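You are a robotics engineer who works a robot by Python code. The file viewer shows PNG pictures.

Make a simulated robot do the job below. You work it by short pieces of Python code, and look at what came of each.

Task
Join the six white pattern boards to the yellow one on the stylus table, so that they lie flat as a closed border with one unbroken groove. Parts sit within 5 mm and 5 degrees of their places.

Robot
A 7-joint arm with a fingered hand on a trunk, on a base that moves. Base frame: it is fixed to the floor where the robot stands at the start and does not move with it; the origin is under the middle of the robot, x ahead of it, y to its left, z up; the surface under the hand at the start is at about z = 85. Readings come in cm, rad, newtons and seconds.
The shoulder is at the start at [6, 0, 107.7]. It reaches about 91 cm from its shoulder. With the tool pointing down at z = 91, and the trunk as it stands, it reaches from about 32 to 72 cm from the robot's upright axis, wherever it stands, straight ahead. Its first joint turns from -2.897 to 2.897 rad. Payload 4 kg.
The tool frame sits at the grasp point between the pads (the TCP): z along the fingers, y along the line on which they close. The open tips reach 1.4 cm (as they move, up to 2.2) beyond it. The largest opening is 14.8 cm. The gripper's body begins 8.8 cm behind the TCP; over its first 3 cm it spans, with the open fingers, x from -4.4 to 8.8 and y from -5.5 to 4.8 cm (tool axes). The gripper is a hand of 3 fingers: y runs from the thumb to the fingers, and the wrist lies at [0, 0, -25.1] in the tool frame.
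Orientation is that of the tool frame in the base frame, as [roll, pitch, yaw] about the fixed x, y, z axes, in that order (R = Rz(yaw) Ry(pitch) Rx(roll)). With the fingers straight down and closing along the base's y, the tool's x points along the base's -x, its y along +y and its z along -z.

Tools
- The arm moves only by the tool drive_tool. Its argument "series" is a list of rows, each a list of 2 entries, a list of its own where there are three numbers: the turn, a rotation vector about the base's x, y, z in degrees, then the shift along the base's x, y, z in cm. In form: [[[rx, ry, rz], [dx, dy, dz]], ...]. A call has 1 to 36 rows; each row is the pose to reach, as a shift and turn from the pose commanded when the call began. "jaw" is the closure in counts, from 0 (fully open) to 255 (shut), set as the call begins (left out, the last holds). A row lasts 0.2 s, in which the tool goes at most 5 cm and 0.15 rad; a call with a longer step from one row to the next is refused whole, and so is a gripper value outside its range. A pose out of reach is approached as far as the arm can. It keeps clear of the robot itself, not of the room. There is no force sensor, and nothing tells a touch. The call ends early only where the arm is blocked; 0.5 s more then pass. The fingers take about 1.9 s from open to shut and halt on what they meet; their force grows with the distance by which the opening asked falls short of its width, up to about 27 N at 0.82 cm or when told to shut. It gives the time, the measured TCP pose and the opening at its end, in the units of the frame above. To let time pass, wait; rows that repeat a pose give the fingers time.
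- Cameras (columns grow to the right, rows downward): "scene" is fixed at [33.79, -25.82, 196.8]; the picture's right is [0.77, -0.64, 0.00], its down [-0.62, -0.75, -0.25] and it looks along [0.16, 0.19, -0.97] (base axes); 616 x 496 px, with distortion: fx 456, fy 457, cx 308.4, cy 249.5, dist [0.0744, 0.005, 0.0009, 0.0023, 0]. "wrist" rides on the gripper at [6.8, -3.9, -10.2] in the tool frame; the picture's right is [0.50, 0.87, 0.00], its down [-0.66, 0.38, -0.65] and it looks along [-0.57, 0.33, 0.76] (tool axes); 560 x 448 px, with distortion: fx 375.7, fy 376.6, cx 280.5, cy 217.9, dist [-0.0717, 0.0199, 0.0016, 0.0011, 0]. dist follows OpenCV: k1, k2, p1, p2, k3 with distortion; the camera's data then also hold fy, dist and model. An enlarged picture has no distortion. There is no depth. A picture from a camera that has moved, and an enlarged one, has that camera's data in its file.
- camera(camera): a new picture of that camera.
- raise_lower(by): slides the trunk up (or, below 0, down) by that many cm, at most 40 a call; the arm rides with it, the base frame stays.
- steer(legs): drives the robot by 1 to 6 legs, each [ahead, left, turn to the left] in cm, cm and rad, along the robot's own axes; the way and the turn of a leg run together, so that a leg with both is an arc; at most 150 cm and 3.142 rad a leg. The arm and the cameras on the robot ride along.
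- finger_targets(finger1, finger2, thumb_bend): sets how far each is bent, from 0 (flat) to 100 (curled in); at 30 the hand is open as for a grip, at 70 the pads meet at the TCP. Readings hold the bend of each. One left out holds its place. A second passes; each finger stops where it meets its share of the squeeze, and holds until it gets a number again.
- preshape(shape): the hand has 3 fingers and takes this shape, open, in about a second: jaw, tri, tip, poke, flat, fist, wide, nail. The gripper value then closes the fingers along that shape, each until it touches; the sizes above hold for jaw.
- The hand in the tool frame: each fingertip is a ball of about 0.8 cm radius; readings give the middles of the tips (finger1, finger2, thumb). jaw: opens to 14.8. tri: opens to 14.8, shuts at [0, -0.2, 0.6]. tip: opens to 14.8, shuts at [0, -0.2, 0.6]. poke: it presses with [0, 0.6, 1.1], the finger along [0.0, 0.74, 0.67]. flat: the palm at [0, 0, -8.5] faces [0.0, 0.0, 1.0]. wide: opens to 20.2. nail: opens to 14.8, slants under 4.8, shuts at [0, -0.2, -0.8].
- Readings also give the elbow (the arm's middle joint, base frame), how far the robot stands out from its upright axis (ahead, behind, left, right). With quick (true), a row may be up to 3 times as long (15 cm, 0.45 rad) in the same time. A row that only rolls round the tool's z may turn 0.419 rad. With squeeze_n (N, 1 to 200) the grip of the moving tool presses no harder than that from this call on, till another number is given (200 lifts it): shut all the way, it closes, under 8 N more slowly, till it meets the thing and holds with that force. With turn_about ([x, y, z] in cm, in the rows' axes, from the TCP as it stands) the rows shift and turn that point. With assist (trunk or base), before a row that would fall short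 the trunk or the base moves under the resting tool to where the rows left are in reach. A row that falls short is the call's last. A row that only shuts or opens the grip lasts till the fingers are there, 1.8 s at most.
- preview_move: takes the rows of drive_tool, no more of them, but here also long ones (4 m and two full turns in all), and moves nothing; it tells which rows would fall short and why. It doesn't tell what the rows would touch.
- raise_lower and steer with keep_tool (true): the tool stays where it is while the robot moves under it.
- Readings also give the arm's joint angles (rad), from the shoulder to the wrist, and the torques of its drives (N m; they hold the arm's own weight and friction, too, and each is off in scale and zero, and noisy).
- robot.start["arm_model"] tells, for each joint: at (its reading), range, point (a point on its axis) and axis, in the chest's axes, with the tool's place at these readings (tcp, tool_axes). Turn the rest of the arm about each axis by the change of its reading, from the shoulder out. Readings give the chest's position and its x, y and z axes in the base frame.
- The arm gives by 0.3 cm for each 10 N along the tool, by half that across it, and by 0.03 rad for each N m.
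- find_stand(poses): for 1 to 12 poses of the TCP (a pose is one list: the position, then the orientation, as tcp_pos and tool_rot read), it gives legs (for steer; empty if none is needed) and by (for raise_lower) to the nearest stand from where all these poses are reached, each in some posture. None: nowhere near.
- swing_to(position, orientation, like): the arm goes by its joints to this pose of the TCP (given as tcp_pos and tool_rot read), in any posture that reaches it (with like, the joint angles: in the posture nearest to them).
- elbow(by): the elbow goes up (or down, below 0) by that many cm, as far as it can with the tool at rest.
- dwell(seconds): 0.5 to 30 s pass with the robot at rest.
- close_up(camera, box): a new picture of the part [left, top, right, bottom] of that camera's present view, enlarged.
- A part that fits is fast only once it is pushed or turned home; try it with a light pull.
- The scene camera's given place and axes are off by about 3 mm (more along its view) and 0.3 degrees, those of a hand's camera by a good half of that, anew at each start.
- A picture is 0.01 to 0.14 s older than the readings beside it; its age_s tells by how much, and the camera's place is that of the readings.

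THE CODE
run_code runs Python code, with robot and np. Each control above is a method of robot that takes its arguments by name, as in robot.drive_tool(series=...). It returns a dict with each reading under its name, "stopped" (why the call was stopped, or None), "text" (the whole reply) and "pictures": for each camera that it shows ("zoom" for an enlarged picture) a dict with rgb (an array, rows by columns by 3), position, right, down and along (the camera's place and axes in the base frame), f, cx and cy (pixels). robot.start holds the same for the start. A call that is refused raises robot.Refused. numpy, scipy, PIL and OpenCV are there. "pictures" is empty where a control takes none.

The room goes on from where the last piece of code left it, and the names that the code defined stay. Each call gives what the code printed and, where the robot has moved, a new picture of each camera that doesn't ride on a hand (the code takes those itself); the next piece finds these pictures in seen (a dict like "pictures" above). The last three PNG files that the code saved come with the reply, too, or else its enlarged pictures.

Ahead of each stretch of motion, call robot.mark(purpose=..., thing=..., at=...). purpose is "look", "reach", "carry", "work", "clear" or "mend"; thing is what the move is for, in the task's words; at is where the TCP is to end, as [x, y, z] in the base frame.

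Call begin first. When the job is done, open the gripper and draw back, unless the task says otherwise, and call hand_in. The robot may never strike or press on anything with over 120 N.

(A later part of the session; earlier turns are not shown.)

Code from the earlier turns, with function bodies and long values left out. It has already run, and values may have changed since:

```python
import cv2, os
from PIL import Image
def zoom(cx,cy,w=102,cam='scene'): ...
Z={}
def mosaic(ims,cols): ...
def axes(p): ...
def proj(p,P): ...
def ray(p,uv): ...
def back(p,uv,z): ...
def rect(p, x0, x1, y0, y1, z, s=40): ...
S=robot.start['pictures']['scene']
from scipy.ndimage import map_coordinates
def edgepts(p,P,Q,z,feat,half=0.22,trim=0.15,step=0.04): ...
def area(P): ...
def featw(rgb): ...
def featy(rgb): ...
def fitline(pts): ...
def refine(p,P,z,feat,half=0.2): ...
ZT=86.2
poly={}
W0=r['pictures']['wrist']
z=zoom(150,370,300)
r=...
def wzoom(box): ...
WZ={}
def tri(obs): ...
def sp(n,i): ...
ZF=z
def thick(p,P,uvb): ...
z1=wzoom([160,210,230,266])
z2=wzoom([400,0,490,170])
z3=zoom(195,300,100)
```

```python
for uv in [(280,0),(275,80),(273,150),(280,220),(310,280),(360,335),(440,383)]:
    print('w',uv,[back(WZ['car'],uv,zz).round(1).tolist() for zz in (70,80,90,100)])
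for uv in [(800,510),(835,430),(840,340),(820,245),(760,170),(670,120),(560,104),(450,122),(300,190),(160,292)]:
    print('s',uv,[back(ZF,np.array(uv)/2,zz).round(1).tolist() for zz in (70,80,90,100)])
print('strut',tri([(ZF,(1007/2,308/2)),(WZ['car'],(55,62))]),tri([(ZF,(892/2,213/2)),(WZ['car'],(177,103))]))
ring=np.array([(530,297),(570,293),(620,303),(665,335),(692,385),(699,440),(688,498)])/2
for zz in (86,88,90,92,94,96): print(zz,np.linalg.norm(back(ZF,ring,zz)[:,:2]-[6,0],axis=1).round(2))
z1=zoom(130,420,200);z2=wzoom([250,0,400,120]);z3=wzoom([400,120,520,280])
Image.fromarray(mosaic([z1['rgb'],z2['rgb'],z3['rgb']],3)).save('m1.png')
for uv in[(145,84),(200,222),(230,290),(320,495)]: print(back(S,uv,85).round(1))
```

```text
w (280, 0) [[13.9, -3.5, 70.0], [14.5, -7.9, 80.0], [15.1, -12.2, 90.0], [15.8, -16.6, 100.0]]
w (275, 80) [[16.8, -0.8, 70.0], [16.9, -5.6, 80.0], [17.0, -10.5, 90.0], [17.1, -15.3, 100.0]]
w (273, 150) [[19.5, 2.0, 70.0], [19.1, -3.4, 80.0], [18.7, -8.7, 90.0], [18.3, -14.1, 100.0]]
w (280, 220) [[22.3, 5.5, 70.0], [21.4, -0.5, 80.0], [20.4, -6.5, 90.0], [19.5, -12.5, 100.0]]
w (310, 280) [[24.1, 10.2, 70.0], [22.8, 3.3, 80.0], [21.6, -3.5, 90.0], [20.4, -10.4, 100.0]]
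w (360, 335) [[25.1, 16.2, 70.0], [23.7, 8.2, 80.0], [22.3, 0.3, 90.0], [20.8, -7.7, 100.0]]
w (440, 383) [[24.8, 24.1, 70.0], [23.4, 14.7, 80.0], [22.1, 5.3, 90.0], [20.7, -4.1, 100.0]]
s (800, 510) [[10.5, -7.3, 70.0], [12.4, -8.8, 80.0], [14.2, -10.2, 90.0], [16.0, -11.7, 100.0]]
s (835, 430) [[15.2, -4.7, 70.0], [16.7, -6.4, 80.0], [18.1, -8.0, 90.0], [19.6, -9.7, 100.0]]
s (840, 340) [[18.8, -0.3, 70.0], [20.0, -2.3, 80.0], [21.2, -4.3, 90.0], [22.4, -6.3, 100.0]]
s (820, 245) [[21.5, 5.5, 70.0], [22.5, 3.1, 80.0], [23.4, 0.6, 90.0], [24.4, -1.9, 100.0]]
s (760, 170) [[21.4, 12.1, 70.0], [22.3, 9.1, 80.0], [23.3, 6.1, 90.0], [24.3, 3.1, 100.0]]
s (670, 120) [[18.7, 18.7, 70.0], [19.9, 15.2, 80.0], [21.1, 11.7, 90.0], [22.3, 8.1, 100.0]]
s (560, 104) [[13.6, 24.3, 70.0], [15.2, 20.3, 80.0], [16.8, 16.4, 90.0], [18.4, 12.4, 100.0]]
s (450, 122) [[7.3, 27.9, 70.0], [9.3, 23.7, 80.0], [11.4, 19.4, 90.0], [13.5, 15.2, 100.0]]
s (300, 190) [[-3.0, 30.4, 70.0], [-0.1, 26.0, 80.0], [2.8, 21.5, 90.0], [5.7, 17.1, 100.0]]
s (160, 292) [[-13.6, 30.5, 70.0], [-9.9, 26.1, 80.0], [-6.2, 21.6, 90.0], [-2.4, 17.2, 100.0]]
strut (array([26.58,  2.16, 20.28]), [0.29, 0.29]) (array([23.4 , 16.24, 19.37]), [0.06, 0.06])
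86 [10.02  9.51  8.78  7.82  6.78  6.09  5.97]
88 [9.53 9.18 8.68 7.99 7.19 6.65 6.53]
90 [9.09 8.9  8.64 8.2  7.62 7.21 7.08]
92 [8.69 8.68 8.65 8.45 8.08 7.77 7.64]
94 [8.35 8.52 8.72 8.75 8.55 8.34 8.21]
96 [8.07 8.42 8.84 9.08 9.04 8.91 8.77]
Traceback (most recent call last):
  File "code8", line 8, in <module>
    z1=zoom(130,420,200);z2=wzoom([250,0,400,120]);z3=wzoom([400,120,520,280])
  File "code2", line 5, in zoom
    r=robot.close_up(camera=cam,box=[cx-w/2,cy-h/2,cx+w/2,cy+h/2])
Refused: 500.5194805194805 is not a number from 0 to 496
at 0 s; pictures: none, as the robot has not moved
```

```python
from scipy.optimize import least_squares
from scipy.spatial.transform import Rotation as Rot
from scipy.ndimage import gaussian_filter1d
for uv in[(145,84),(200,222),(230,290),(320,495)]: 
    q=back(S,uv,85);print(q.round(1),(q[:2]@[0.969,-0.247]).round(2))
# model frame: socket end face at x=0, travel (socket->tab) along +x, outer edge y=0, inner edge y=+W ; L turns left
def shape(kind,L1,L2,cs,ns,ct,nt,W,ds,dt,k):
    sock=[(0,cs+ns/2),(ds,cs+ns/2+k*ds),(ds,cs-ns/2-k*ds),(0,cs-ns/2)]
    tab=np.array([(0,0),(0,ct-nt/2),(dt,ct-nt/2-k*dt),(dt,ct+nt/2+k*dt),(0,ct+nt/2),(0,W)])
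    if kind=='I':
        return np.array([(0,0)]+list(tab+[L1,0])+[(0,W)]+sock)
    t=np.c_[L1-tab[:,1],L2+tab[:,0]]
    return np.array([(0,0),(L1,0)]+list(t)+[(L1-W,W),(0,W)]+sock)
kind=dict(A='L',B='L',C='L',F='L',D='I',E='I',Y='I')
par=dict(F=[11.1,11.4,2.0,2.1,2.85,1.08],B=[13.86,11.18,2.87,1.18,2.63,2.5],D=[13.31,0,2.62,2.6,3.6,1.35],E=[11.66,0,3.6,1.45,3.17,1.8],A=[11.15,11.49,3.23,1.92,2.22,1.0],C=[13.84,11.17,2.22,1.1,3.72,1.1],Y=[25.21,0,3.73,1.2,2.02,2.0])
glob=[5.25,1.33,1.33,0.31]
org=dict(A=(poly['A'][1],poly['A'][0]),B=(poly['B'][1],poly['B'][0]),C=(poly['C'][1],poly['C'][0]),F=(poly['F'][1],poly['F'][0]),D=(poly['D'][6],poly['D'][5]),E=(poly['E'][7],poly['E'][6]),Y=(poly['Y'][6],poly['Y'][5]))
pose={n:np.r_[a,np.arctan2(*(b-a)[::-1])] for n,(a,b) in org.items()}
def model(n): return shape(kind[n],*par[n],*glob)
def T2(ps,M):
    c,s=np.cos(ps[2]),np.sin(ps[2]);return np.asarray(M)@np.array([[c,s],[-s,c]])+ps[:2]
def draw(p,P3s,col=(255,0,0),im=None):
    im=p['rgb'].copy() if im is None else im
    for P in P3s:
        P=np.asarray(P);Q=np.concatenate([np.linspace(P[i],P[(i+1)%len(P)],12,endpoint=False) for i in range(len(P))])
        dep=(Q-p['position'])@p['along'];uv=proj(p,Q)
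        for i in range(len(Q)):
            j=(i+1)%len(Q)
            if dep[i]>1 and dep[j]>1 and abs(uv[[i,j]]).max()<5000: cv2.line(im,tuple((uv[i]*16).astype(int).tolist()),tuple((uv[j]*16).astype(int).tolist()),col,1,cv2.LINE_AA,4)
    return im
def w3(n,z=None): 
    P=T2(pose[n],model(n));return np.c_[P,np.full(len(P),ZT if z is None else z)]
Image.fromarray(mosaic([draw(Z[n],[w3(n)]) for n in par],3)).save('m1.png')
ZM={k:zoom(*c,110) for k,c in dict(m1=(235,215),m2=(300,185),m3=(375,330),m4=(305,355),m5=(260,285)).items()}
Image.fromarray(mosaic([ZM[k]['rgb'] for k in ZM],3)).save('m2.png')
```

```text
[47.3 61.2 85. ] 30.74
[35.3 19.8 85. ] 29.36
[30.7  0.9 85. ] 29.51
[ 19.  -47.6  85. ] 30.18
at 0 s; pictures: m1.png, m2.png
```

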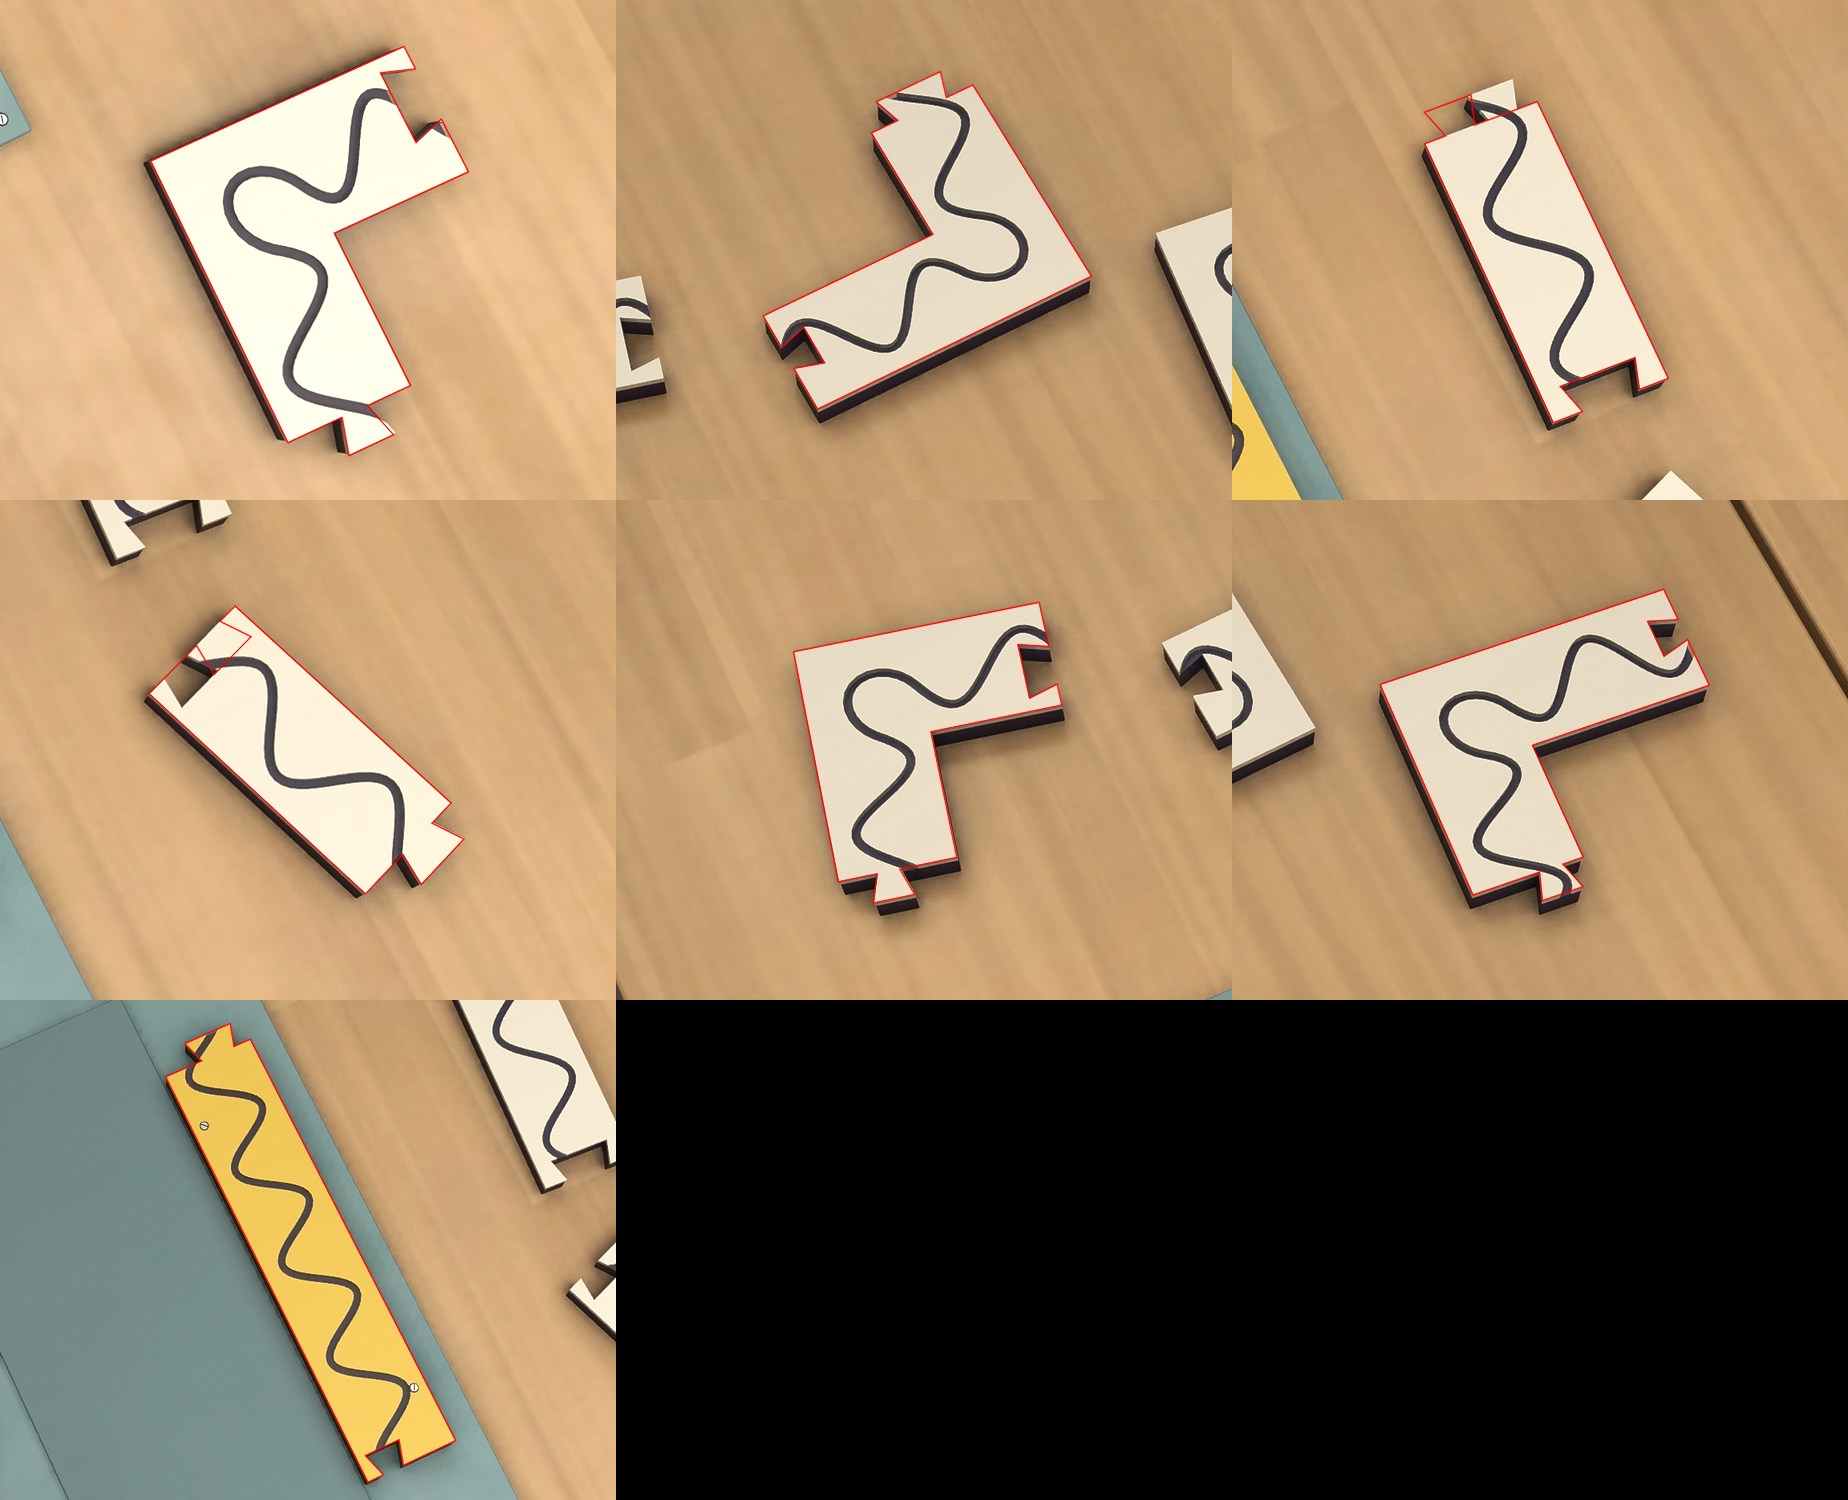

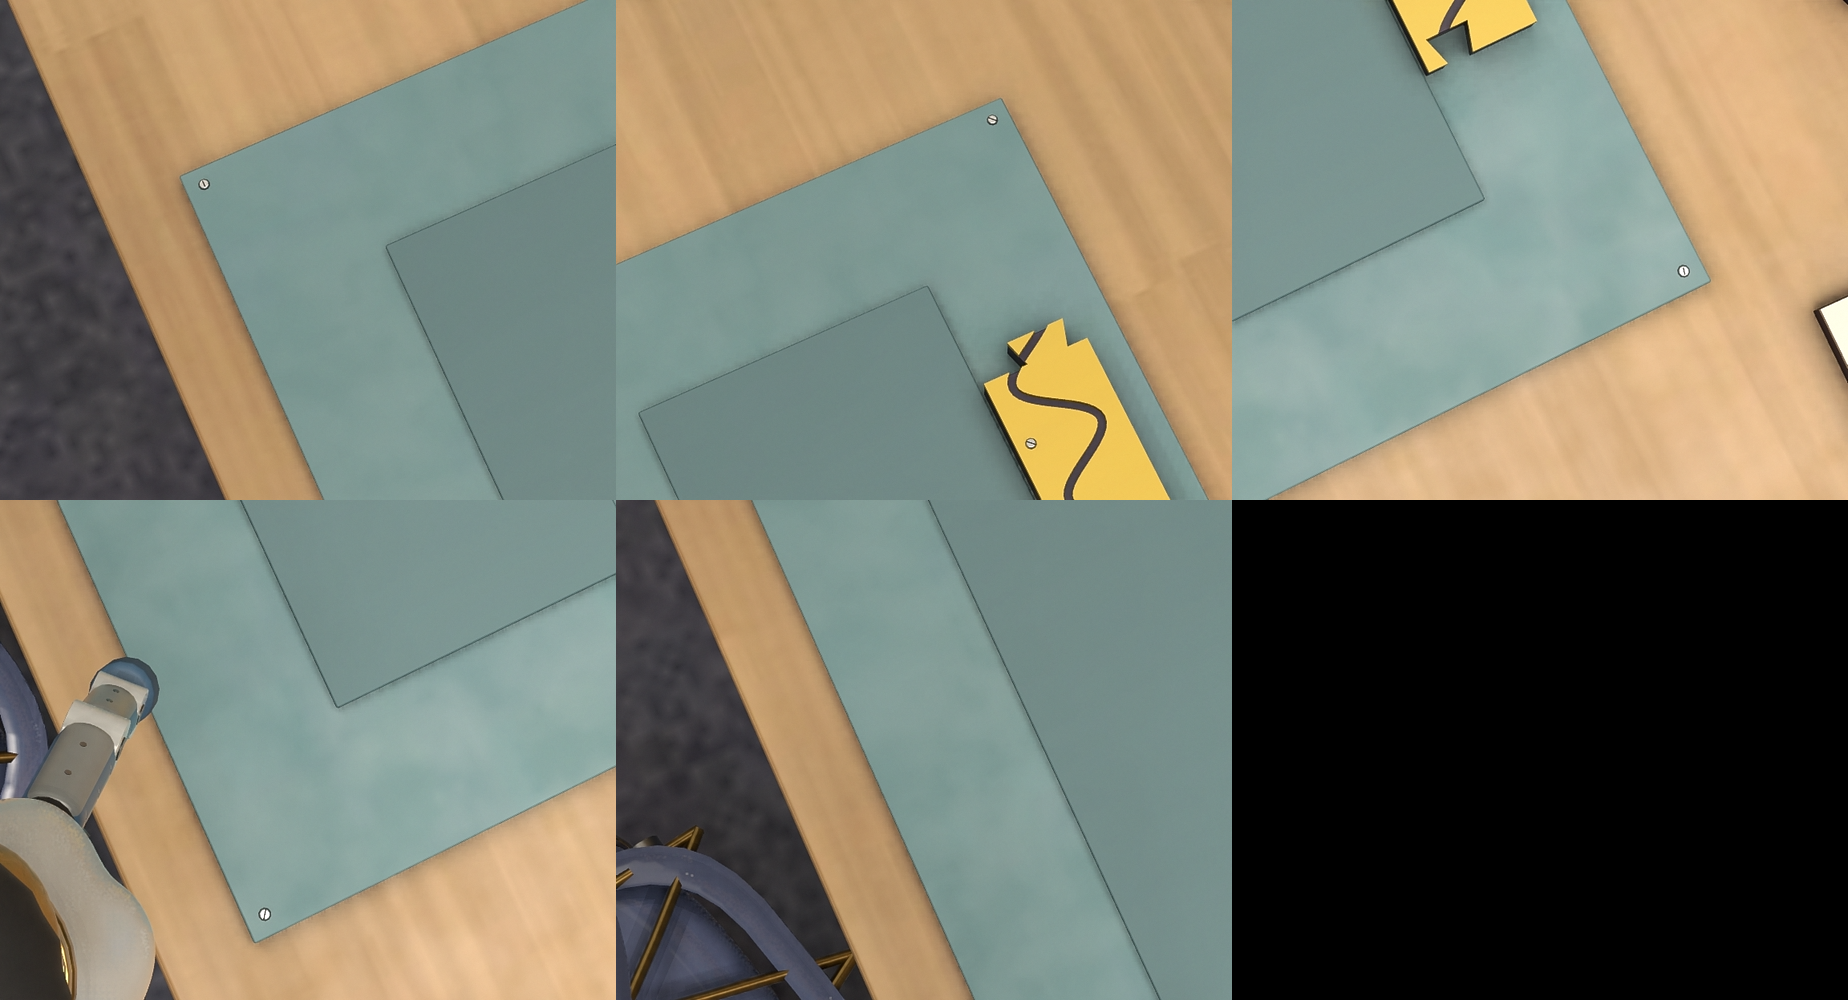

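```python
par['D'][4]=1.63;par['E'][2]=1.63
def feats(p):
    if '_f' not in p:
        a=p['rgb'].astype(np.float32)
        p['_f']=dict(w=a.min(2),y=a[...,0].copy(),rgb=a)
    return p['_f']
def isboard(c,col,lev):
    r,g,b=c[...,0],c[...,1],c[...,2]
    if col=='y': return (r>lev)&(b<0.58*r)&(g>0.72*r)&(g<0.92*r)
    return (c.min(-1)>lev)&(b>0.78*r)&(r>0.96*g)
def measure(p,P,col,h=4,sp=3.0,trim=2.5,lev=130,gmin=7,mask=None):
    """P: 3D top polygon (ccw from above). returns edge index, fraction, image point, image normal"""
    F=feats(p);H,Wd=F['w'].shape;out=[]
    ss=np.arange(-h-4,h+4.01,0.25)
    for i in range(len(P)):
        a,b=P[i],P[(i+1)%len(P)]
        tt=np.linspace(0,1,800);Q=a+tt[:,None]*(b-a)
        ok=(Q-p['position'])@p['along']>2
        uv=proj(p,Q);ok&=(uv[:,0]>3)&(uv[:,0]<Wd-4)&(uv[:,1]>3)&(uv[:,1]<H-4)
        if 'dist' in p:
            c=(Q-p['position'])@axes(p).T;ok&=np.hypot(c[:,0],c[:,1])<1.1*c[:,2]
        if ok.sum()<2: continue
        tt,uv,Q=tt[ok],uv[ok],Q[ok]
        cl=np.r_[0,np.cumsum(np.linalg.norm(np.diff(uv,axis=0),axis=1))]
        if cl[-1]<2*trim+1: continue
        t=np.interp(np.arange(trim,cl[-1]-trim,sp),cl,tt);Q=a+t[:,None]*(b-a)
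        d=(b-a)/np.linalg.norm(b-a);o=np.array([d[1],-d[0],0])
        uv=proj(p,Q);dv=proj(p,Q+0.01*d)-uv;dv/=np.linalg.norm(dv,axis=1)[:,None]
        n=np.c_[dv[:,1],-dv[:,0]];n*=np.sign(((proj(p,Q+0.01*o)-uv)*n).sum(1))[:,None]
        G=uv[:,None]+ss[None,:,None]*n[:,None]
        V=sum(map_coordinates(F[col],[G[...,1]+k*dv[:,1:2],G[...,0]+k*dv[:,0:1]],order=1,mode='nearest') for k in(-1,0,1))/3
        C=np.stack([map_coordinates(F['rgb'][...,k],[G[...,1],G[...,0]],order=1,mode='nearest') for k in range(3)],-1)
        B=isboard(C,col,lev)
        g=-gaussian_filter1d(V,2.4,axis=1,order=1)*4
        for j in range(len(t)):
            if mask is not None and mask(Q[j]): continue
            gj=g[j];ks=[k for k in np.where((gj[1:-1]>gj[:-2])&(gj[1:-1]>=gj[2:])&(gj[1:-1]>gmin))[0]+1 if abs(ss[k])<=h and B[j,k-15:k-7].all() and np.ptp(V[j,k-15:k-9])<14]
            if not ks: continue
            k=min(ks,key=lambda k:abs(ss[k]))
            # level crossing
            vin=V[j,k-14:k-8].mean();vout=V[j,k+5:k+8].mean()
            if vin-vout<20: continue
            mid=(vin+vout)/2;kk=k-8+np.argmax(V[j,k-8:k+8]<mid)
            s=ss[kk-1]+0.25*(V[j,kk-1]-mid)/(V[j,kk-1]-V[j,kk]+1e-9)
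            out.append((i,t[j],*(uv[j]+s*n[j]),*n[j],vout))
    return np.array(out).reshape(-1,7)
def eres(p,P,m):
    i=m[:,0].astype(int);Q=P[i]+m[:,1:2]*(P[(i+1)%len(P)]-P[i])
    return ((proj(p,Q)-m[:,2:4])*m[:,4:6]).sum(1)
colr=lambda n:'y' if n=='Y' else 'w'
views={n:[Z[n]] for n in 'ABCDEF'};views['Y']=[Z['Y1'],Z['Y2']]
names=list(par)
for it in range(3):
    ms={n:[measure(p,w3(n),colr(n),h=[5,2,1.5][it]) for p in views[n]] for n in names}
    for n in names:
        def f(x):
            P=T2(x[:3],shape(kind[n],*x[3:9],*x[9:13]));P=np.c_[P,np.full(len(P),ZT)]
            return np.r_[np.concatenate([eres(p,P,m) for p,m in zip(views[n],ms[n])]),0.01*(x[4]-par[n][1])]
        s=least_squares(f,np.r_[pose[n],par[n],glob],loss='cauchy',f_scale=0.25)
        pose[n]=s.x[:3];par[n]=list(s.x[3:9])
        if it==2: print(n,s.x[:2].round(2),np.degrees(s.x[2]).round(2),s.x[3:9].round(3),s.x[9:].round(3),len(s.fun),np.median(abs(s.fun)).round(3))
```

```text
F [ 69.78 -41.49] 163.86 [11.088 11.382  2.003  2.106  2.837  1.086] [5.213 1.325 1.326 0.299] 417 0.047
B [67.31 26.7 ] -11.05 [13.874 11.19   2.948  1.353  2.622  2.532] [5.252 1.341 1.341 0.298] 371 0.052
D [ 76.24 -15.82] 72.07 [13.334 -0.     2.615  2.594  1.608  1.32 ] [5.226 1.341 1.338 0.298] 314 0.045
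E [ 68.4  -19.31] -84.49 [11.667 -0.     1.61   1.406  3.21   1.817] [5.219 1.333 1.328 0.3  ] 315 0.026
A [65.35 36.94] 153.39 [11.151 11.484  3.239  1.925  2.236  1.034] [5.259 1.334 1.341 0.297] 348 0.059
C [97.66 19.4 ] 161.1 [13.848 11.171  2.218  1.112  3.725  1.127] [5.247 1.331 1.338 0.303] 374 0.058
Y [ 58.08 -21.59] 75.69 [25.22   0.     3.738  1.202  2.027  2.038] [5.266 1.342 1.344 0.3  ] 619 0.056
at 0 s; pictures: none, as the robot has not moved
```

```python
def corr(p,rv,dp=np.zeros(3)):
    q=dict(p);R=Rot.from_rotvec(rv).as_matrix();A=axes(p)@R.T
    q['right'],q['down'],q['along']=A;q['position']=p['position']+dp;return q
order=list('YFBDEAC')
def screw(p,uv):
    a=p['rgb'][...,0].astype(float);x,y=uv;yy,xx=np.mgrid[y-10:y+11,x-10:x+11]
    c=p['rgb'][y-10:y+11,x-10:x+11].astype(float);bg=np.median(c.reshape(-1,3),0)
    m=(np.linalg.norm(c-bg,axis=2)>25).astype(np.uint8);m=cv2.morphologyEx(m,cv2.MORPH_CLOSE,np.ones((3,3)))
    from scipy.ndimage import binary_fill_holes
    m=binary_fill_holes(m);return np.array([xx[m].mean(),yy[m].mean()])
scr=[(ZM['m1'],screw(ZM['m1'],(204,184))),(ZM['m2'],screw(ZM['m2'],(992-616,119))),(ZM['m3'],screw(ZM['m3'],(1683-1232,271))),(ZM['m4'],screw(ZM['m4'],(265,414)))]
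def unpack(x):
    rv=np.r_[x[:2],0];dzY,W,ds,k,cl,bias=x[2:8];J=x[8:22].reshape(7,2);B=x[22:].reshape(7,5)
    out={}
    for i,n in enumerate(order):
        out[n]=(B[i,:3],[B[i,3],B[i,4],J[i-1,0],J[i-1,1]+cl,J[i,0],J[i,1]])
    return rv,dzY,[W,ds,ds,k],bias,out
def f(x):
    rv,dzY,g,bias,out=unpack(x);r=[]
    for n in order:
        P=T2(out[n][0],shape(kind[n],*out[n][1],*g));P=np.c_[P,np.full(len(P),ZT+(dzY if n=='Y' else 0))]
        for p,m in zip(views[n],ms[n]): r.append(eres(corr(p,rv),P,m)+bias)
        if kind[n]=='I': r.append([out[n][1][1]])
    q=np.array([back(corr(p,rv),uv,ZT-1.1) for p,uv in scr])
    r.append(np.r_[(q[0]+q[2]-q[1]-q[3])[:2],np.linalg.norm(q[0]-q[2])-np.linalg.norm(q[1]-q[3])]*25)
    return np.concatenate(r)
x0=np.r_[0,0,0.1,5.24,1.335,0.3,0.08,0,np.array([par[n][4:6] for n in order]).ravel(),np.array([np.r_[pose[n],par[n][:2]] for n in order]).ravel()]
s=least_squares(f,x0,loss='cauchy',f_scale=0.2,x_scale='jac')
rv,dzY,g,bias,out=unpack(s.x)
print(np.degrees(rv).round(3),round(dzY,3),np.round(g,3),'clear',s.x[6].round(3),'bias px',round(bias,3),np.median(abs(s.fun)),s.fun[-3:]/25)
for n in order: print(n,out[n][0][:2].round(2),np.degrees(out[n][0][2]).round(2),np.round(out[n][1],3))
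L={n:out[n][1] for n in order}
print('far',L['F'][0]+L['Y'][0]+L['C'][1],'near',L['B'][1]+L['D'][0]+L['E'][0]+L['A'][0],'left',L['F'][1]+L['B'][0],'right',L['A'][1]+L['C'][0])
cov=np.linalg.pinv(s.jac.T@s.jac)*0.1**2;print(np.sqrt(np.diag(cov))[:8].round(4))
```

```text
[-0.357 -0.066  0.   ] 0.793 [5.209 1.332 1.332 0.3  ] clear 0.129 bias px 0.209 0.043627657046312995 [-0.00246786 -0.00200015 -0.01525082]
Y [ 58.02 -22.29] 75.75 [24.974 -0.     3.703  1.221  2.003  1.999]
F [ 69.95 -42.2 ] 163.9 [11.095 11.386  2.003  2.127  2.839  1.066]
B [67.36 25.88] -10.94 [13.822 11.101  2.839  1.195  2.604  2.495]
D [ 76.35 -16.49] 72.17 [13.286  0.     2.604  2.624  1.603  1.301]
E [ 68.54 -20.01] -84.38 [11.656  0.     1.603  1.43   3.206  1.798]
A [65.36 36.04] 153.48 [11.099 11.399  3.206  1.927  2.203  1.005]
C [97.66 18.62] 161.23 [13.815 11.098  2.203  1.134  3.703  1.092]
far 47.16677042664542 near 47.142316243444526 left 25.208180248042886 right 25.214065485606316
[0.0002 0.0001 0.0113 0.0048 0.0005 0.0011 0.0138 0.0575]
at 0 s; pictures: none, as the robot has not moved
```

```python
def wz(cx,cy,w=93):
    h=w*448/560;l=min(max(cx-w/2,0),560-w);t=min(max(cy-h/2,0),448-h)
    return wzoom([l,t,l+w,t+h])
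WM={k:wz(*c) for k,c in dict(a=(450,265),b=(215,37),c=(100,190),d=(225,130),e=(390,275),f=(165,200)).items()}
Image.fromarray(mosaic([WM[k]['rgb'] for k in WM],3)).save('m1.png')
```

```text
at 0 s; pictures: m1.png
```

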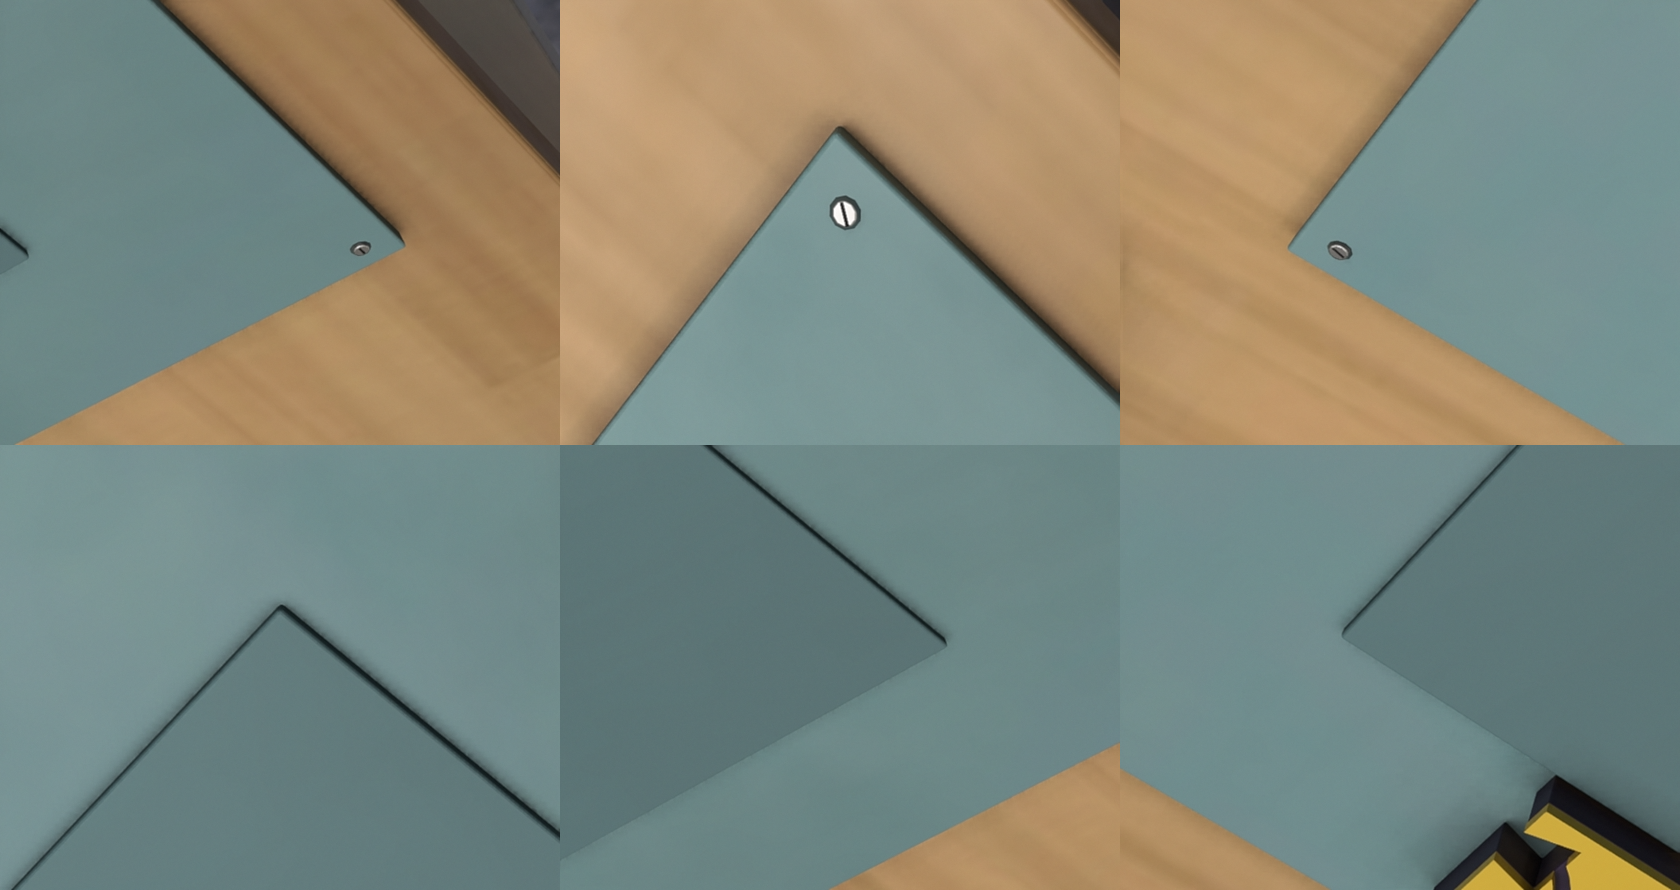

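```python
RVS=rv.copy()
for n in order: pose[n]=out[n][0].copy();par[n]=list(out[n][1])
glob=list(g);BIAS=0.2
zt={n:ZT for n in order};zt['Y']=ZT+0.8
def w3(n,z=None): 
    P=T2(pose[n],model(n));return np.c_[P,np.full(len(P),zt[n] if z is None else z)]
wv=[(WZ['Y'],'Y'),(WZ['DE'],'D'),(WZ['DE'],'E'),(WZ['AB'],'A'),(WZ['AB'],'B')]
x=np.zeros(7)
def w3b(n,x): return w3(n)+([0,0,x[6]] if n=='Y' else 0)
for h in (9,6,3,2,1.5):
    mm=[measure(corr(p,x[:3],x[3:6]),w3b(n,x),colr(n),h=h,lev=120) for p,n in wv]
    def f(x): return np.r_[np.concatenate([eres(corr(p,x[:3],x[3:6]),w3b(n,x),m)+BIAS for (p,n),m in zip(wv,mm)]),x[6]*100]
    s=least_squares(f,x,loss='cauchy',f_scale=h/4,x_scale='jac');x=s.x
    print([len(m) for m in mm],np.degrees(x[:3]).round(3),x[3:].round(3),np.median(abs(s.fun)).round(3))
XW0=x.copy()
cw=lambda p:corr(p,XW0[:3],XW0[3:6]);cs_=lambda p:corr(p,RVS)
def tri3(obs):
    A=np.zeros((3,3));b=np.zeros(3);L=[]
    for p,uv in obs:
        d=ray(p,uv);d/=np.linalg.norm(d);M=np.eye(3)-np.outer(d,d);A+=M;b+=M@p['position'];L.append((M,p['position']))
    X=np.linalg.solve(A,b);return X.round(3),round(float(np.linalg.norm(L[0][0]@(X-L[0][1]))),3)
print('screws',tri3([(cs_(ZM['m1']),scr[0][1]),(cw(WM['a']),(360.5,248))]),tri3([(cs_(ZM['m3']),scr[2][1]),(cw(WM['c']),(1339.5-1120,250))]),tri3([(cs_(ZM['m4']),scr[3][1]),(cw(WM['b']),(845-560,212.5))]))
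print('mat corner',tri3([(cs_(ZM['m1']),(180.5,177)),(cw(WM['a']),(405,245))]),tri3([(cs_(ZM['m3']),(1710-1232,281)),(cw(WM['c']),(1288-1120,248))]))
print('inner',tri3([(cs_(ZM['m1']),(386.5,246)),(cw(WM['e']),(946-560,646-445))]),tri3([(cs_(ZM['m3']),(1484-1232,199)),(cw(WM['f']),(1342-1120,637-445))]),tri3([(cs_(ZM['m4']),(337.5,707-500)),(cw(WM['d']),(281,610-445))]))
def big(p,c,r=40,k=8): 
    x,y=c;return cv2.resize(p['rgb'][y-r:y+r,x-r:x+r],None,fx=k,fy=k,interpolation=cv2.INTER_CUBIC)
Image.fromarray(mosaic([big(WM['e'],(375,190),30),big(WM['a'],(390,235),30),big(WM['d'],(290,175),30),big(WM['f'],(420,360),60,4)],4)).save('m1.png')
Image.fromarray(mosaic([draw(cw(p),[w3(n) for n in order]) for p in (WZ['Y'],WZ['DE'],WZ['AB'])],3)).save('m2.png')
```

```text
[365, 185, 218, 181, 188] [-0.017 -0.219 -0.137] [ 0.341  0.277 -0.501 -0.162] 0.052
[368, 182, 221, 199, 190] [-0.02  -0.22  -0.141] [ 0.34   0.284 -0.501 -0.162] 0.049
[366, 178, 218, 199, 180] [-0.021 -0.214 -0.141] [ 0.345  0.286 -0.494 -0.16 ] 0.047
[363, 176, 218, 198, 179] [-0.023 -0.212 -0.143] [ 0.343  0.289 -0.491 -0.159] 0.047
[363, 176, 217, 197, 179] [-0.023 -0.211 -0.144] [ 0.343  0.289 -0.489 -0.159] 0.046
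screws (array([41.751, 20.239, 85.407]), 0.002) (array([ 56.055, -34.306,  85.413]), 0.004) (array([ 29.608, -27.604,  85.45 ]), 0.002)
mat corner (array([41.109, 21.217, 85.363]), 0.028) (array([ 56.666, -35.36 ,  85.331]), 0.01)
inner (array([46.357, 12.455, 85.67 ]), 0.016) (array([ 51.44 , -26.588,  85.693]), 0.02) (array([ 37.354, -23.009,  85.594]), 0.022)
at 0 s; pictures: m1.png, m2.png
```

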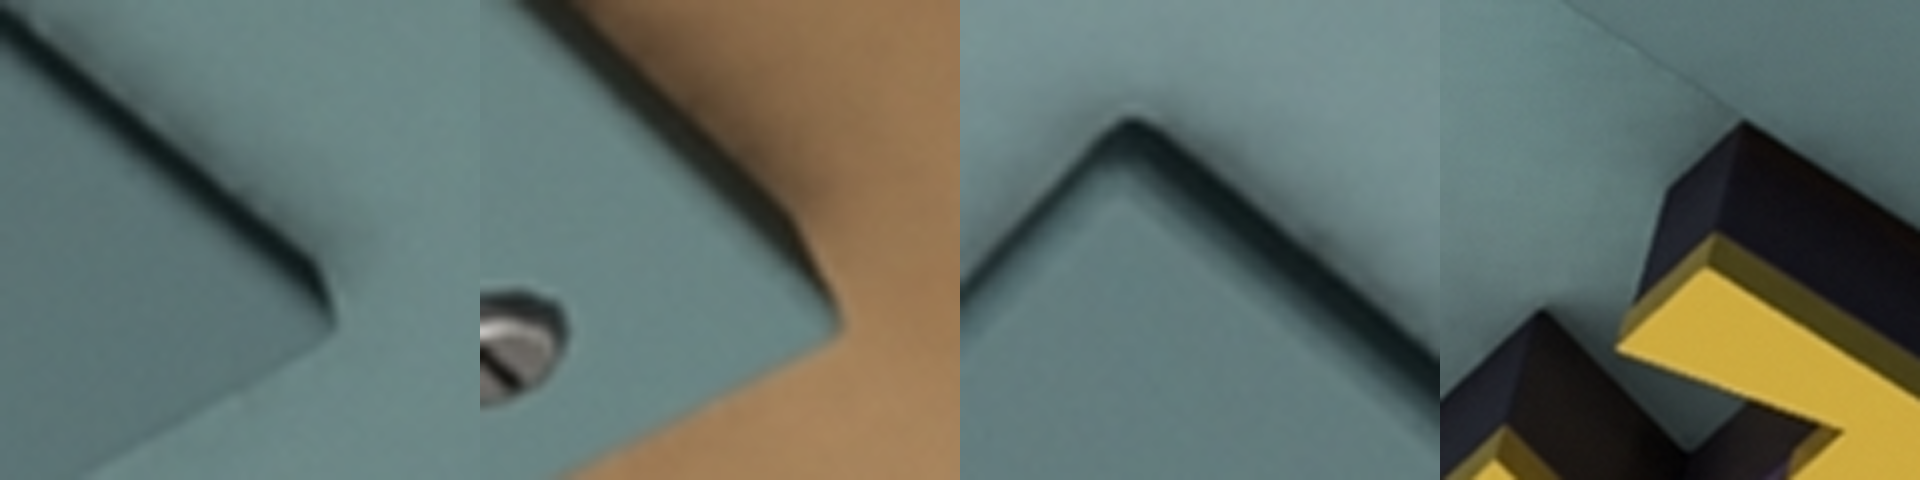

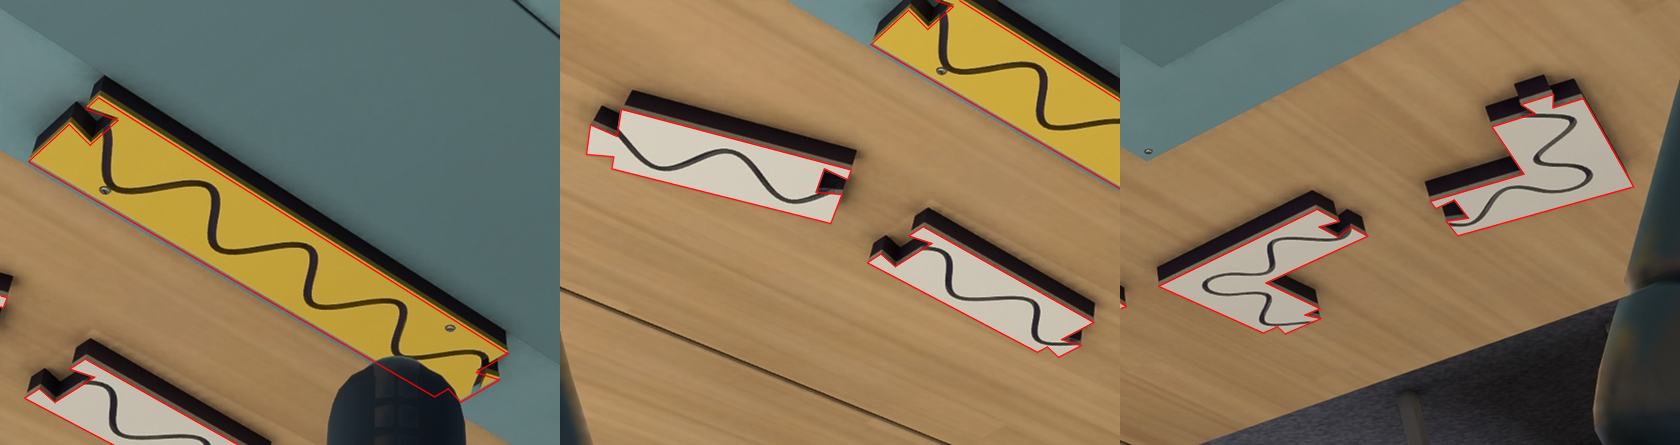

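```python
mw=mm
def unpack2(x):
    return unpack(x[:57])+(x[57:63],x[63])
def f(x):
    rv,dzY,g,bias,out,xw,bw=unpack2(x);r=[]
    PP={}
    for n in order:
        P=T2(out[n][0],shape(kind[n],*out[n][1],*g));P=np.c_[P,np.full(len(P),ZT+(dzY if n=='Y' else 0))];PP[n]=P
        for p,m in zip(views[n],ms[n]): r.append(eres(corr(p,rv),P,m)+bias)
        if kind[n]=='I': r.append([out[n][1][1]])
    for (p,n),m in zip(wv,mw): r.append(eres(corr(p,xw[:3],xw[3:]),PP[n],m)+bw)
    q=np.array([back(corr(p,rv),uv,ZT-0.8) for p,uv in scr])
    r.append(np.r_[(q[0]+q[2]-q[1]-q[3])[:2],np.linalg.norm(q[0]-q[2])-np.linalg.norm(q[1]-q[3])]*25)
    return np.concatenate(r)
x0=np.r_[RVS[:2],0.6,glob[0],glob[1],glob[3],0.12,0.2,np.array([par[n][4:6] for n in order]).ravel(),np.array([np.r_[pose[n],par[n][:2]] for n in order]).ravel(),XW0[:6],0.2]
s=least_squares(f,x0,loss='soft_l1',f_scale=0.2,x_scale='jac')
s=least_squares(f,s.x,loss='cauchy',f_scale=0.2,x_scale='jac')
rv,dzY,g,bias,out,xw,bw=unpack2(s.x)
print(np.degrees(rv).round(3),round(dzY,3),np.round(g,3),'clear',s.x[6].round(3),'bias px',round(bias,3),round(bw,3),np.median(abs(s.fun)),s.fun[-3:]/25,np.degrees(xw[:3]).round(3),xw[3:].round(3))
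for n in order: print(n,out[n][0][:2].round(2),np.degrees(out[n][0][2]).round(2),np.round(out[n][1],3))
L={n:out[n][1] for n in order}
print('far',L['F'][0]+L['Y'][0]+L['C'][1],'near',L['B'][1]+L['D'][0]+L['E'][0]+L['A'][0],'left',L['F'][1]+L['B'][0],'right',L['A'][1]+L['C'][0])
RVS=rv.copy();XW0=xw.copy()
for n in order: pose[n]=out[n][0].copy();par[n]=list(out[n][1])
glob=list(g);zt['Y']=ZT+dzY
print('screws',tri3([(cs_(ZM['m1']),scr[0][1]),(cw(WM['a']),(360.5,248))]),tri3([(cs_(ZM['m3']),scr[2][1]),(cw(WM['c']),(1339.5-1120,250))]),tri3([(cs_(ZM['m4']),scr[3][1]),(cw(WM['b']),(845-560,212.5))]))
print('mat corner',tri3([(cs_(ZM['m1']),(180.5,177)),(cw(WM['a']),(405,245))]),tri3([(cs_(ZM['m3']),(1710-1232,281)),(cw(WM['c']),(1288-1120,248))]))
inn=[tri3([(cs_(ZM['m1']),(386.5,246)),(cw(WM['e']),(946.5-560,646-445))]),tri3([(cs_(ZM['m3']),(1484-1232,199)),(cw(WM['f']),(1342-1120,637-445))]),tri3([(cs_(ZM['m4']),(337.5,707-500)),(cw(WM['d']),(281,612-445))])]
print('inner',inn)
print('inner h',thick(cw(WM['e']),inn[0][0],(345+315/8,160+260/8)))
print('Y thick',thick(cw(WM['f']),w3('Y')[7],(360+(1545-1440)/4,300+308/4)),[thick(cw(WM['f']),w3('Y')[k],(360+(1545-1440)/4,300+308/4)) for k in (8,11)])
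print('E thick',thick(cw(WZ['DE']),w3('E')[0],(296,596-445)),thick(cw(WZ['DE']),w3('E')[1],(71,535-445)))
def inY(P):
    c,s_=np.cos(pose['Y'][2]),np.sin(pose['Y'][2]);return (np.asarray(P)[...,:2]-pose['Y'][:2])@np.array([[c,-s_],[s_,c]])
print('inner in Y frame',[inY(q[0]).round(2) for q in inn],inY(back(cs_(ZM['m2']),(928-616,286),85.7)).round(2))
print('edge',[inY(back(cs_(ZM['m5']),uv,84.9)).round(2) for uv in[(656-616,0),(877-616,499)]])
```

```text
[-0.361 -0.078  0.   ] 0.602 [5.223 1.332 1.332 0.299] clear 0.097 bias px 0.085 0.135 0.0462120787454281 [-0.00300125 -0.00457545 -0.01721842] [-0.033 -0.211 -0.155] [ 0.353  0.297 -0.477]
Y [ 58.09 -22.29] 75.76 [25.027 -0.     3.712  1.208  2.009  2.018]
F [ 69.99 -42.21] 163.9 [11.107 11.397  2.009  2.115  2.845  1.079]
B [67.38 25.87] -10.93 [13.835 11.115  2.845  1.176  2.61   2.512]
D [ 76.39 -16.5 ] 72.17 [13.296  0.     2.61   2.609  1.609  1.317]
E [ 68.56 -20.01] -84.38 [11.668 -0.     1.609  1.414  3.212  1.813]
A [65.39 36.04] 153.48 [11.111 11.413  3.212  1.91   2.21   1.021]
C [97.69 18.63] 161.24 [13.83  11.111  2.21   1.118  3.712  1.111]
far 47.24548751526466 near 47.1907994066207 left 25.23193600028339 right 25.242848052038184
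screws (array([41.771, 20.231, 85.413]), 0.006) (array([ 56.079, -34.315,  85.409]), 0.003) (array([ 29.63 , -27.608,  85.421]), 0.001)
mat corner (array([41.129, 21.209, 85.369]), 0.031) (array([ 56.691, -35.369,  85.327]), 0.009)
inner [(array([46.373, 12.452, 85.677]), 0.025), (array([ 51.465, -26.594,  85.688]), 0.021), (array([ 37.374, -23.009,  85.664]), 0.03)]
inner h (np.float64(0.28000000000000114), np.float64(1.684424529923083))
Y thick (np.float64(0.0), np.float64(41.228449626637406)) [(np.float64(0.15000000000000568), np.float64(18.806674006446663)), (np.float64(1.2999999999999972), np.float64(1.9087574253411415))]
E thick (np.float64(1.25), np.float64(0.563414689953206)) (np.float64(1.2900000000000063), np.float64(0.1086836791262915))
inner in Y frame [array([30.8 , 19.91]), array([-5.8 ,  5.37]), array([-5.79, 19.91])] [30.78  5.32]
edge [array([28.7 , 31.08]), array([ 3.94, 30.94])]
at 0 s; pictures: none, as the robot has not moved
```

```python
def Rtool(rpy): return Rot.from_euler('xyz',rpy).as_matrix()
def tipsW(r): return np.array(r['tcp_pos'])+np.array(r['fingertips'])@Rtool(r['tool_rot']).T
def drawball(im,p,c,rad=0.8,col=(0,255,0)):
    d=c-p['position'];D=np.linalg.norm(d);d/=D;a=np.cross(d,[0,0,1.]);a/=np.linalg.norm(a);b=np.cross(d,a)
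    t=np.linspace(0,2*np.pi,30);return draw(p,[c+rad*(np.cos(t)[:,None]*a+np.sin(t)[:,None]*b)],col,im)
zs=[wz(280,350,140),wz(30,90,160),wz(530,90,160)]
ims=[]
for p in zs:
    im=np.clip(p['rgb']*1.8,0,255).astype(np.uint8)
    for c in tipsW(robot.start): drawball(im,p,c)
    ims.append(im)
Image.fromarray(mosaic(ims,3)).save('m1.png')
```

```text
at 0 s; pictures: m1.png
```

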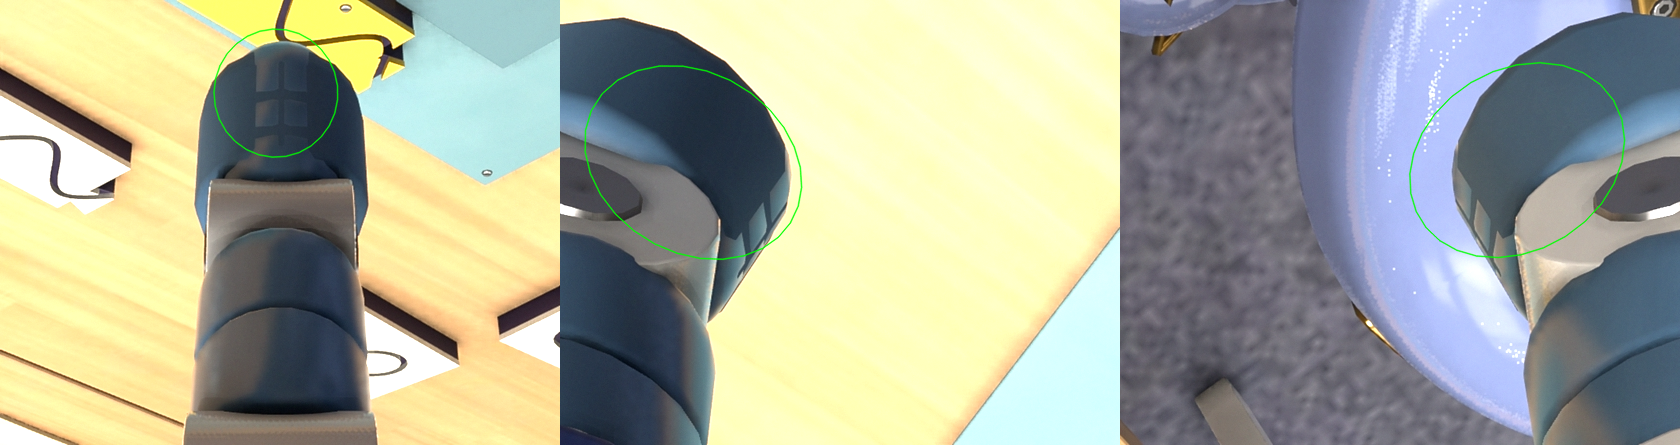

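```python
U=np.array([0.9693,-0.2460]);V=np.array([0.2460,0.9693])
WOFF=np.array([0.35,0.30,-0.48])   # world = robot + WOFF (first guess)
def Rpsi(psi):
    c,s=np.cos(np.radians(psi)),np.sin(np.radians(psi));return np.array([[c,s,0],[s,-c,0],[0,0,-1.]])
def psi_of(R): return np.degrees(np.arctan2(R[1,0],R[0,0]))
LOG=[]
def show(r,keys=('clock','tcp_pos','tool_rot','opening','bend','fingertips','joint angles','elbow','robot x, y, heading','chest position','stopped')):
    global last
    last=r;LOG.append({k:v for k,v in r.items() if k not in('pictures','text')})
    print('; '.join(f'{k}: {r.get(k)}' for k in keys))
robot.mark(purpose='reach',thing='white corner pattern board',at=[64.8,-42.65,87.8])
d=5.8*U-10*V
r=robot.steer(legs=[[float(d[0]),float(d[1]),0.0]]);print(r['text']);last=r
```

```text
clock: 1.6
tcp_pos: [27.33, -34.55, 114.53]
tool_rot: [-3.14, 0.0, -3.14]
opening: 14.76
shape: jaw
bend: [30.0, 30.0, 30.0]
fingertips: [[7.09, 4.09, 0.68], [-7.09, 4.17, 0.63], [0.0, -8.2, 0.64]]
joint angles: [0.295, -0.225, -0.511, 1.932, -0.11, 1.408, -2.347]
joint torques: [0.29, -3.67, 0.84, -6.57, -0.07, -0.01, 0.05]
elbow: [4.66, -11.25, 141.33]
trunk travel left (down, up): [-51.2, 7.8]
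robot x, y, heading: [2.85, -10.87, 0.002]
stands out: [32.4, 32.0, 32.6, 32.6]
chest position: [3.11, -11.23, 107.61]
chest axes: [[1.0, 0.0017, 0.0001], [-0.0017, 1.0, -0.0002], [-0.0001, 0.0002, 1.0]]
at 2 s; pictures: scene
```

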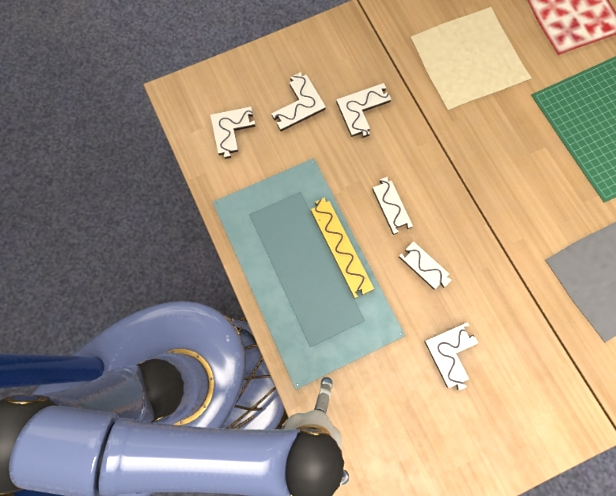

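```python
cmd=dict(p=np.array(last['tcp_pos']),R=Rtool(last['tool_rot']))
def flow(wps,vmax=4.0,wmax=7.8,ramp=(0.35,0.7),tail=(0.65,0.35,0.15),rounds=4):
    """wps: [x,y,z,psi] after the present commanded pose; corners rounded"""
    p0=np.r_[cmd['p'],0];ps0=psi_of(cmd['R']);wps=[np.array(w,float) for w in wps]
    p0[3]=cmd.get('psi',ps0)
    Q=np.array([p0]+wps)
    for k in range(rounds):
        if len(Q)<3: break
        N=[Q[0]]
        for i in range(len(Q)-1):
            if i>0: N.append(0.75*Q[i]+0.25*Q[i+1])
            if i<len(Q)-2: N.append(0.25*Q[i]+0.75*Q[i+1])
        N.append(Q[-1]);Q=np.array(N)
    dQ=np.diff(Q,axis=0);m=np.maximum(np.linalg.norm(dQ[:,:3],axis=1)/vmax,abs(dQ[:,3])/wmax)+1e-9
    cl=np.r_[0,np.cumsum(m)];n=int(np.ceil(max(cl[-1]-sum(ramp)-sum(tail),0)))
    st=np.r_[ramp,np.ones(n),tail];s=np.cumsum(st)/st.sum()*cl[-1]
    return np.stack([np.interp(s,cl,Q[:,k]) for k in range(4)],1)
TILT=np.eye(3)
def rows(path,tilt=None):
    tilt=TILT if tilt is None else tilt
    return [[np.degrees(Rot.from_matrix(tilt@Rpsi(q[3])@cmd['R'].T).as_rotvec()).round(4).tolist(),(q[:3]-cmd['p']).round(4).tolist()] for q in path]
def go(path,**kw):
    assert len(path)<=36,len(path)
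    r=robot.drive_tool(series=rows(path),**kw)
    cmd['p']=path[-1][:3].copy();cmd['R']=TILT@Rpsi(path[-1][3]);cmd['psi']=path[-1][3]
    show(r);print('err',(np.array(r['tcp_pos'])-cmd['p']).round(2),np.degrees(Rot.from_matrix(Rtool(r['tool_rot'])@cmd['R'].T).as_rotvec()).round(2))
    if r['stopped']: print(r['text'])
    return r
def prev(path): print(len(path),robot.preview_move(series=rows(path))['text'])
cmd['psi']=psi_of(cmd['R'])%360
def wshot():
    return robot.camera(camera='wrist')['pictures']['wrist']
def wzP(p,P,margin=12,minw=93):
    uv=proj(p,P);lo=np.clip(uv.min(0)-margin,0,[560,448]);hi=np.clip(uv.max(0)+margin,0,[560,448])
    c=(lo+hi)/2;w=min(max(hi[0]-lo[0],(hi[1]-lo[1])*1.25,minw),560);return wz(c[0],c[1],w)
def fitcam(vs,x0=None,hs=(12,6,3,2,1.5),lev=110):
    x=np.r_[0,0,0,WOFF] if x0 is None else x0.copy()
    for h in hs:
        mm=[measure(corr(p,x[:3],x[3:6]),w3(n),colr(n),h=h,lev=lev) for p,n in vs]
        def f(y): return np.r_[np.concatenate([eres(corr(p,y[:3],y[3:6]),w3(n),m)+0.1 for (p,n),m in zip(vs,mm)]),y[:3]*10]
        s=least_squares(f,x,loss='cauchy',f_scale=h/4,x_scale='jac');x=s.x
    print([len(m) for m in mm],np.degrees(x[:3]).round(3),x[3:].round(3),np.median(abs(s.fun)).round(3));return x
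CAL=[]
W1=wshot();vs=[(wzP(W1,w3(n)-WOFF),n) for n in 'YDEAB']
x=fitcam(vs);CAL.append((last,W1,x))
def grip_pose(n,gx,arm='s',single='thumb',ps=None,gy=1.47):
    ps=pose[n] if ps is None else ps
    if arm=='s': c=T2(ps,[gx,gy]);t=np.degrees(ps[2])
    else: c=T2(ps,[par[n][0]-gy,par[n][1]-gx]);t=np.degrees(ps[2])+90
    return c,t+(120 if single=='f1' else 0)
c,psi=grip_pose('F',4.6);c=c-WOFF[:2];print(c,psi)
path=flow([[c[0]-4,c[1]+1,99,psi],[c[0],c[1],91.5,psi]]);prev(path)
Image.fromarray(W1['rgb']).save('w.png')
```

```text
[382, 141, 350, 82, 351] [-0.082 -0.132 -0.048] [ 0.304  0.219 -0.429] 0.062
[ 64.8086152  -42.64474322] 163.902795957417
15 every row is in reach
fingertips at the last pose, as now bent (base frame): [[59.1, -36.8, 90.9], [72.8, -40.8, 90.9], [62.5, -50.6, 90.8]]
at 2 s; pictures: scene, w.png
```

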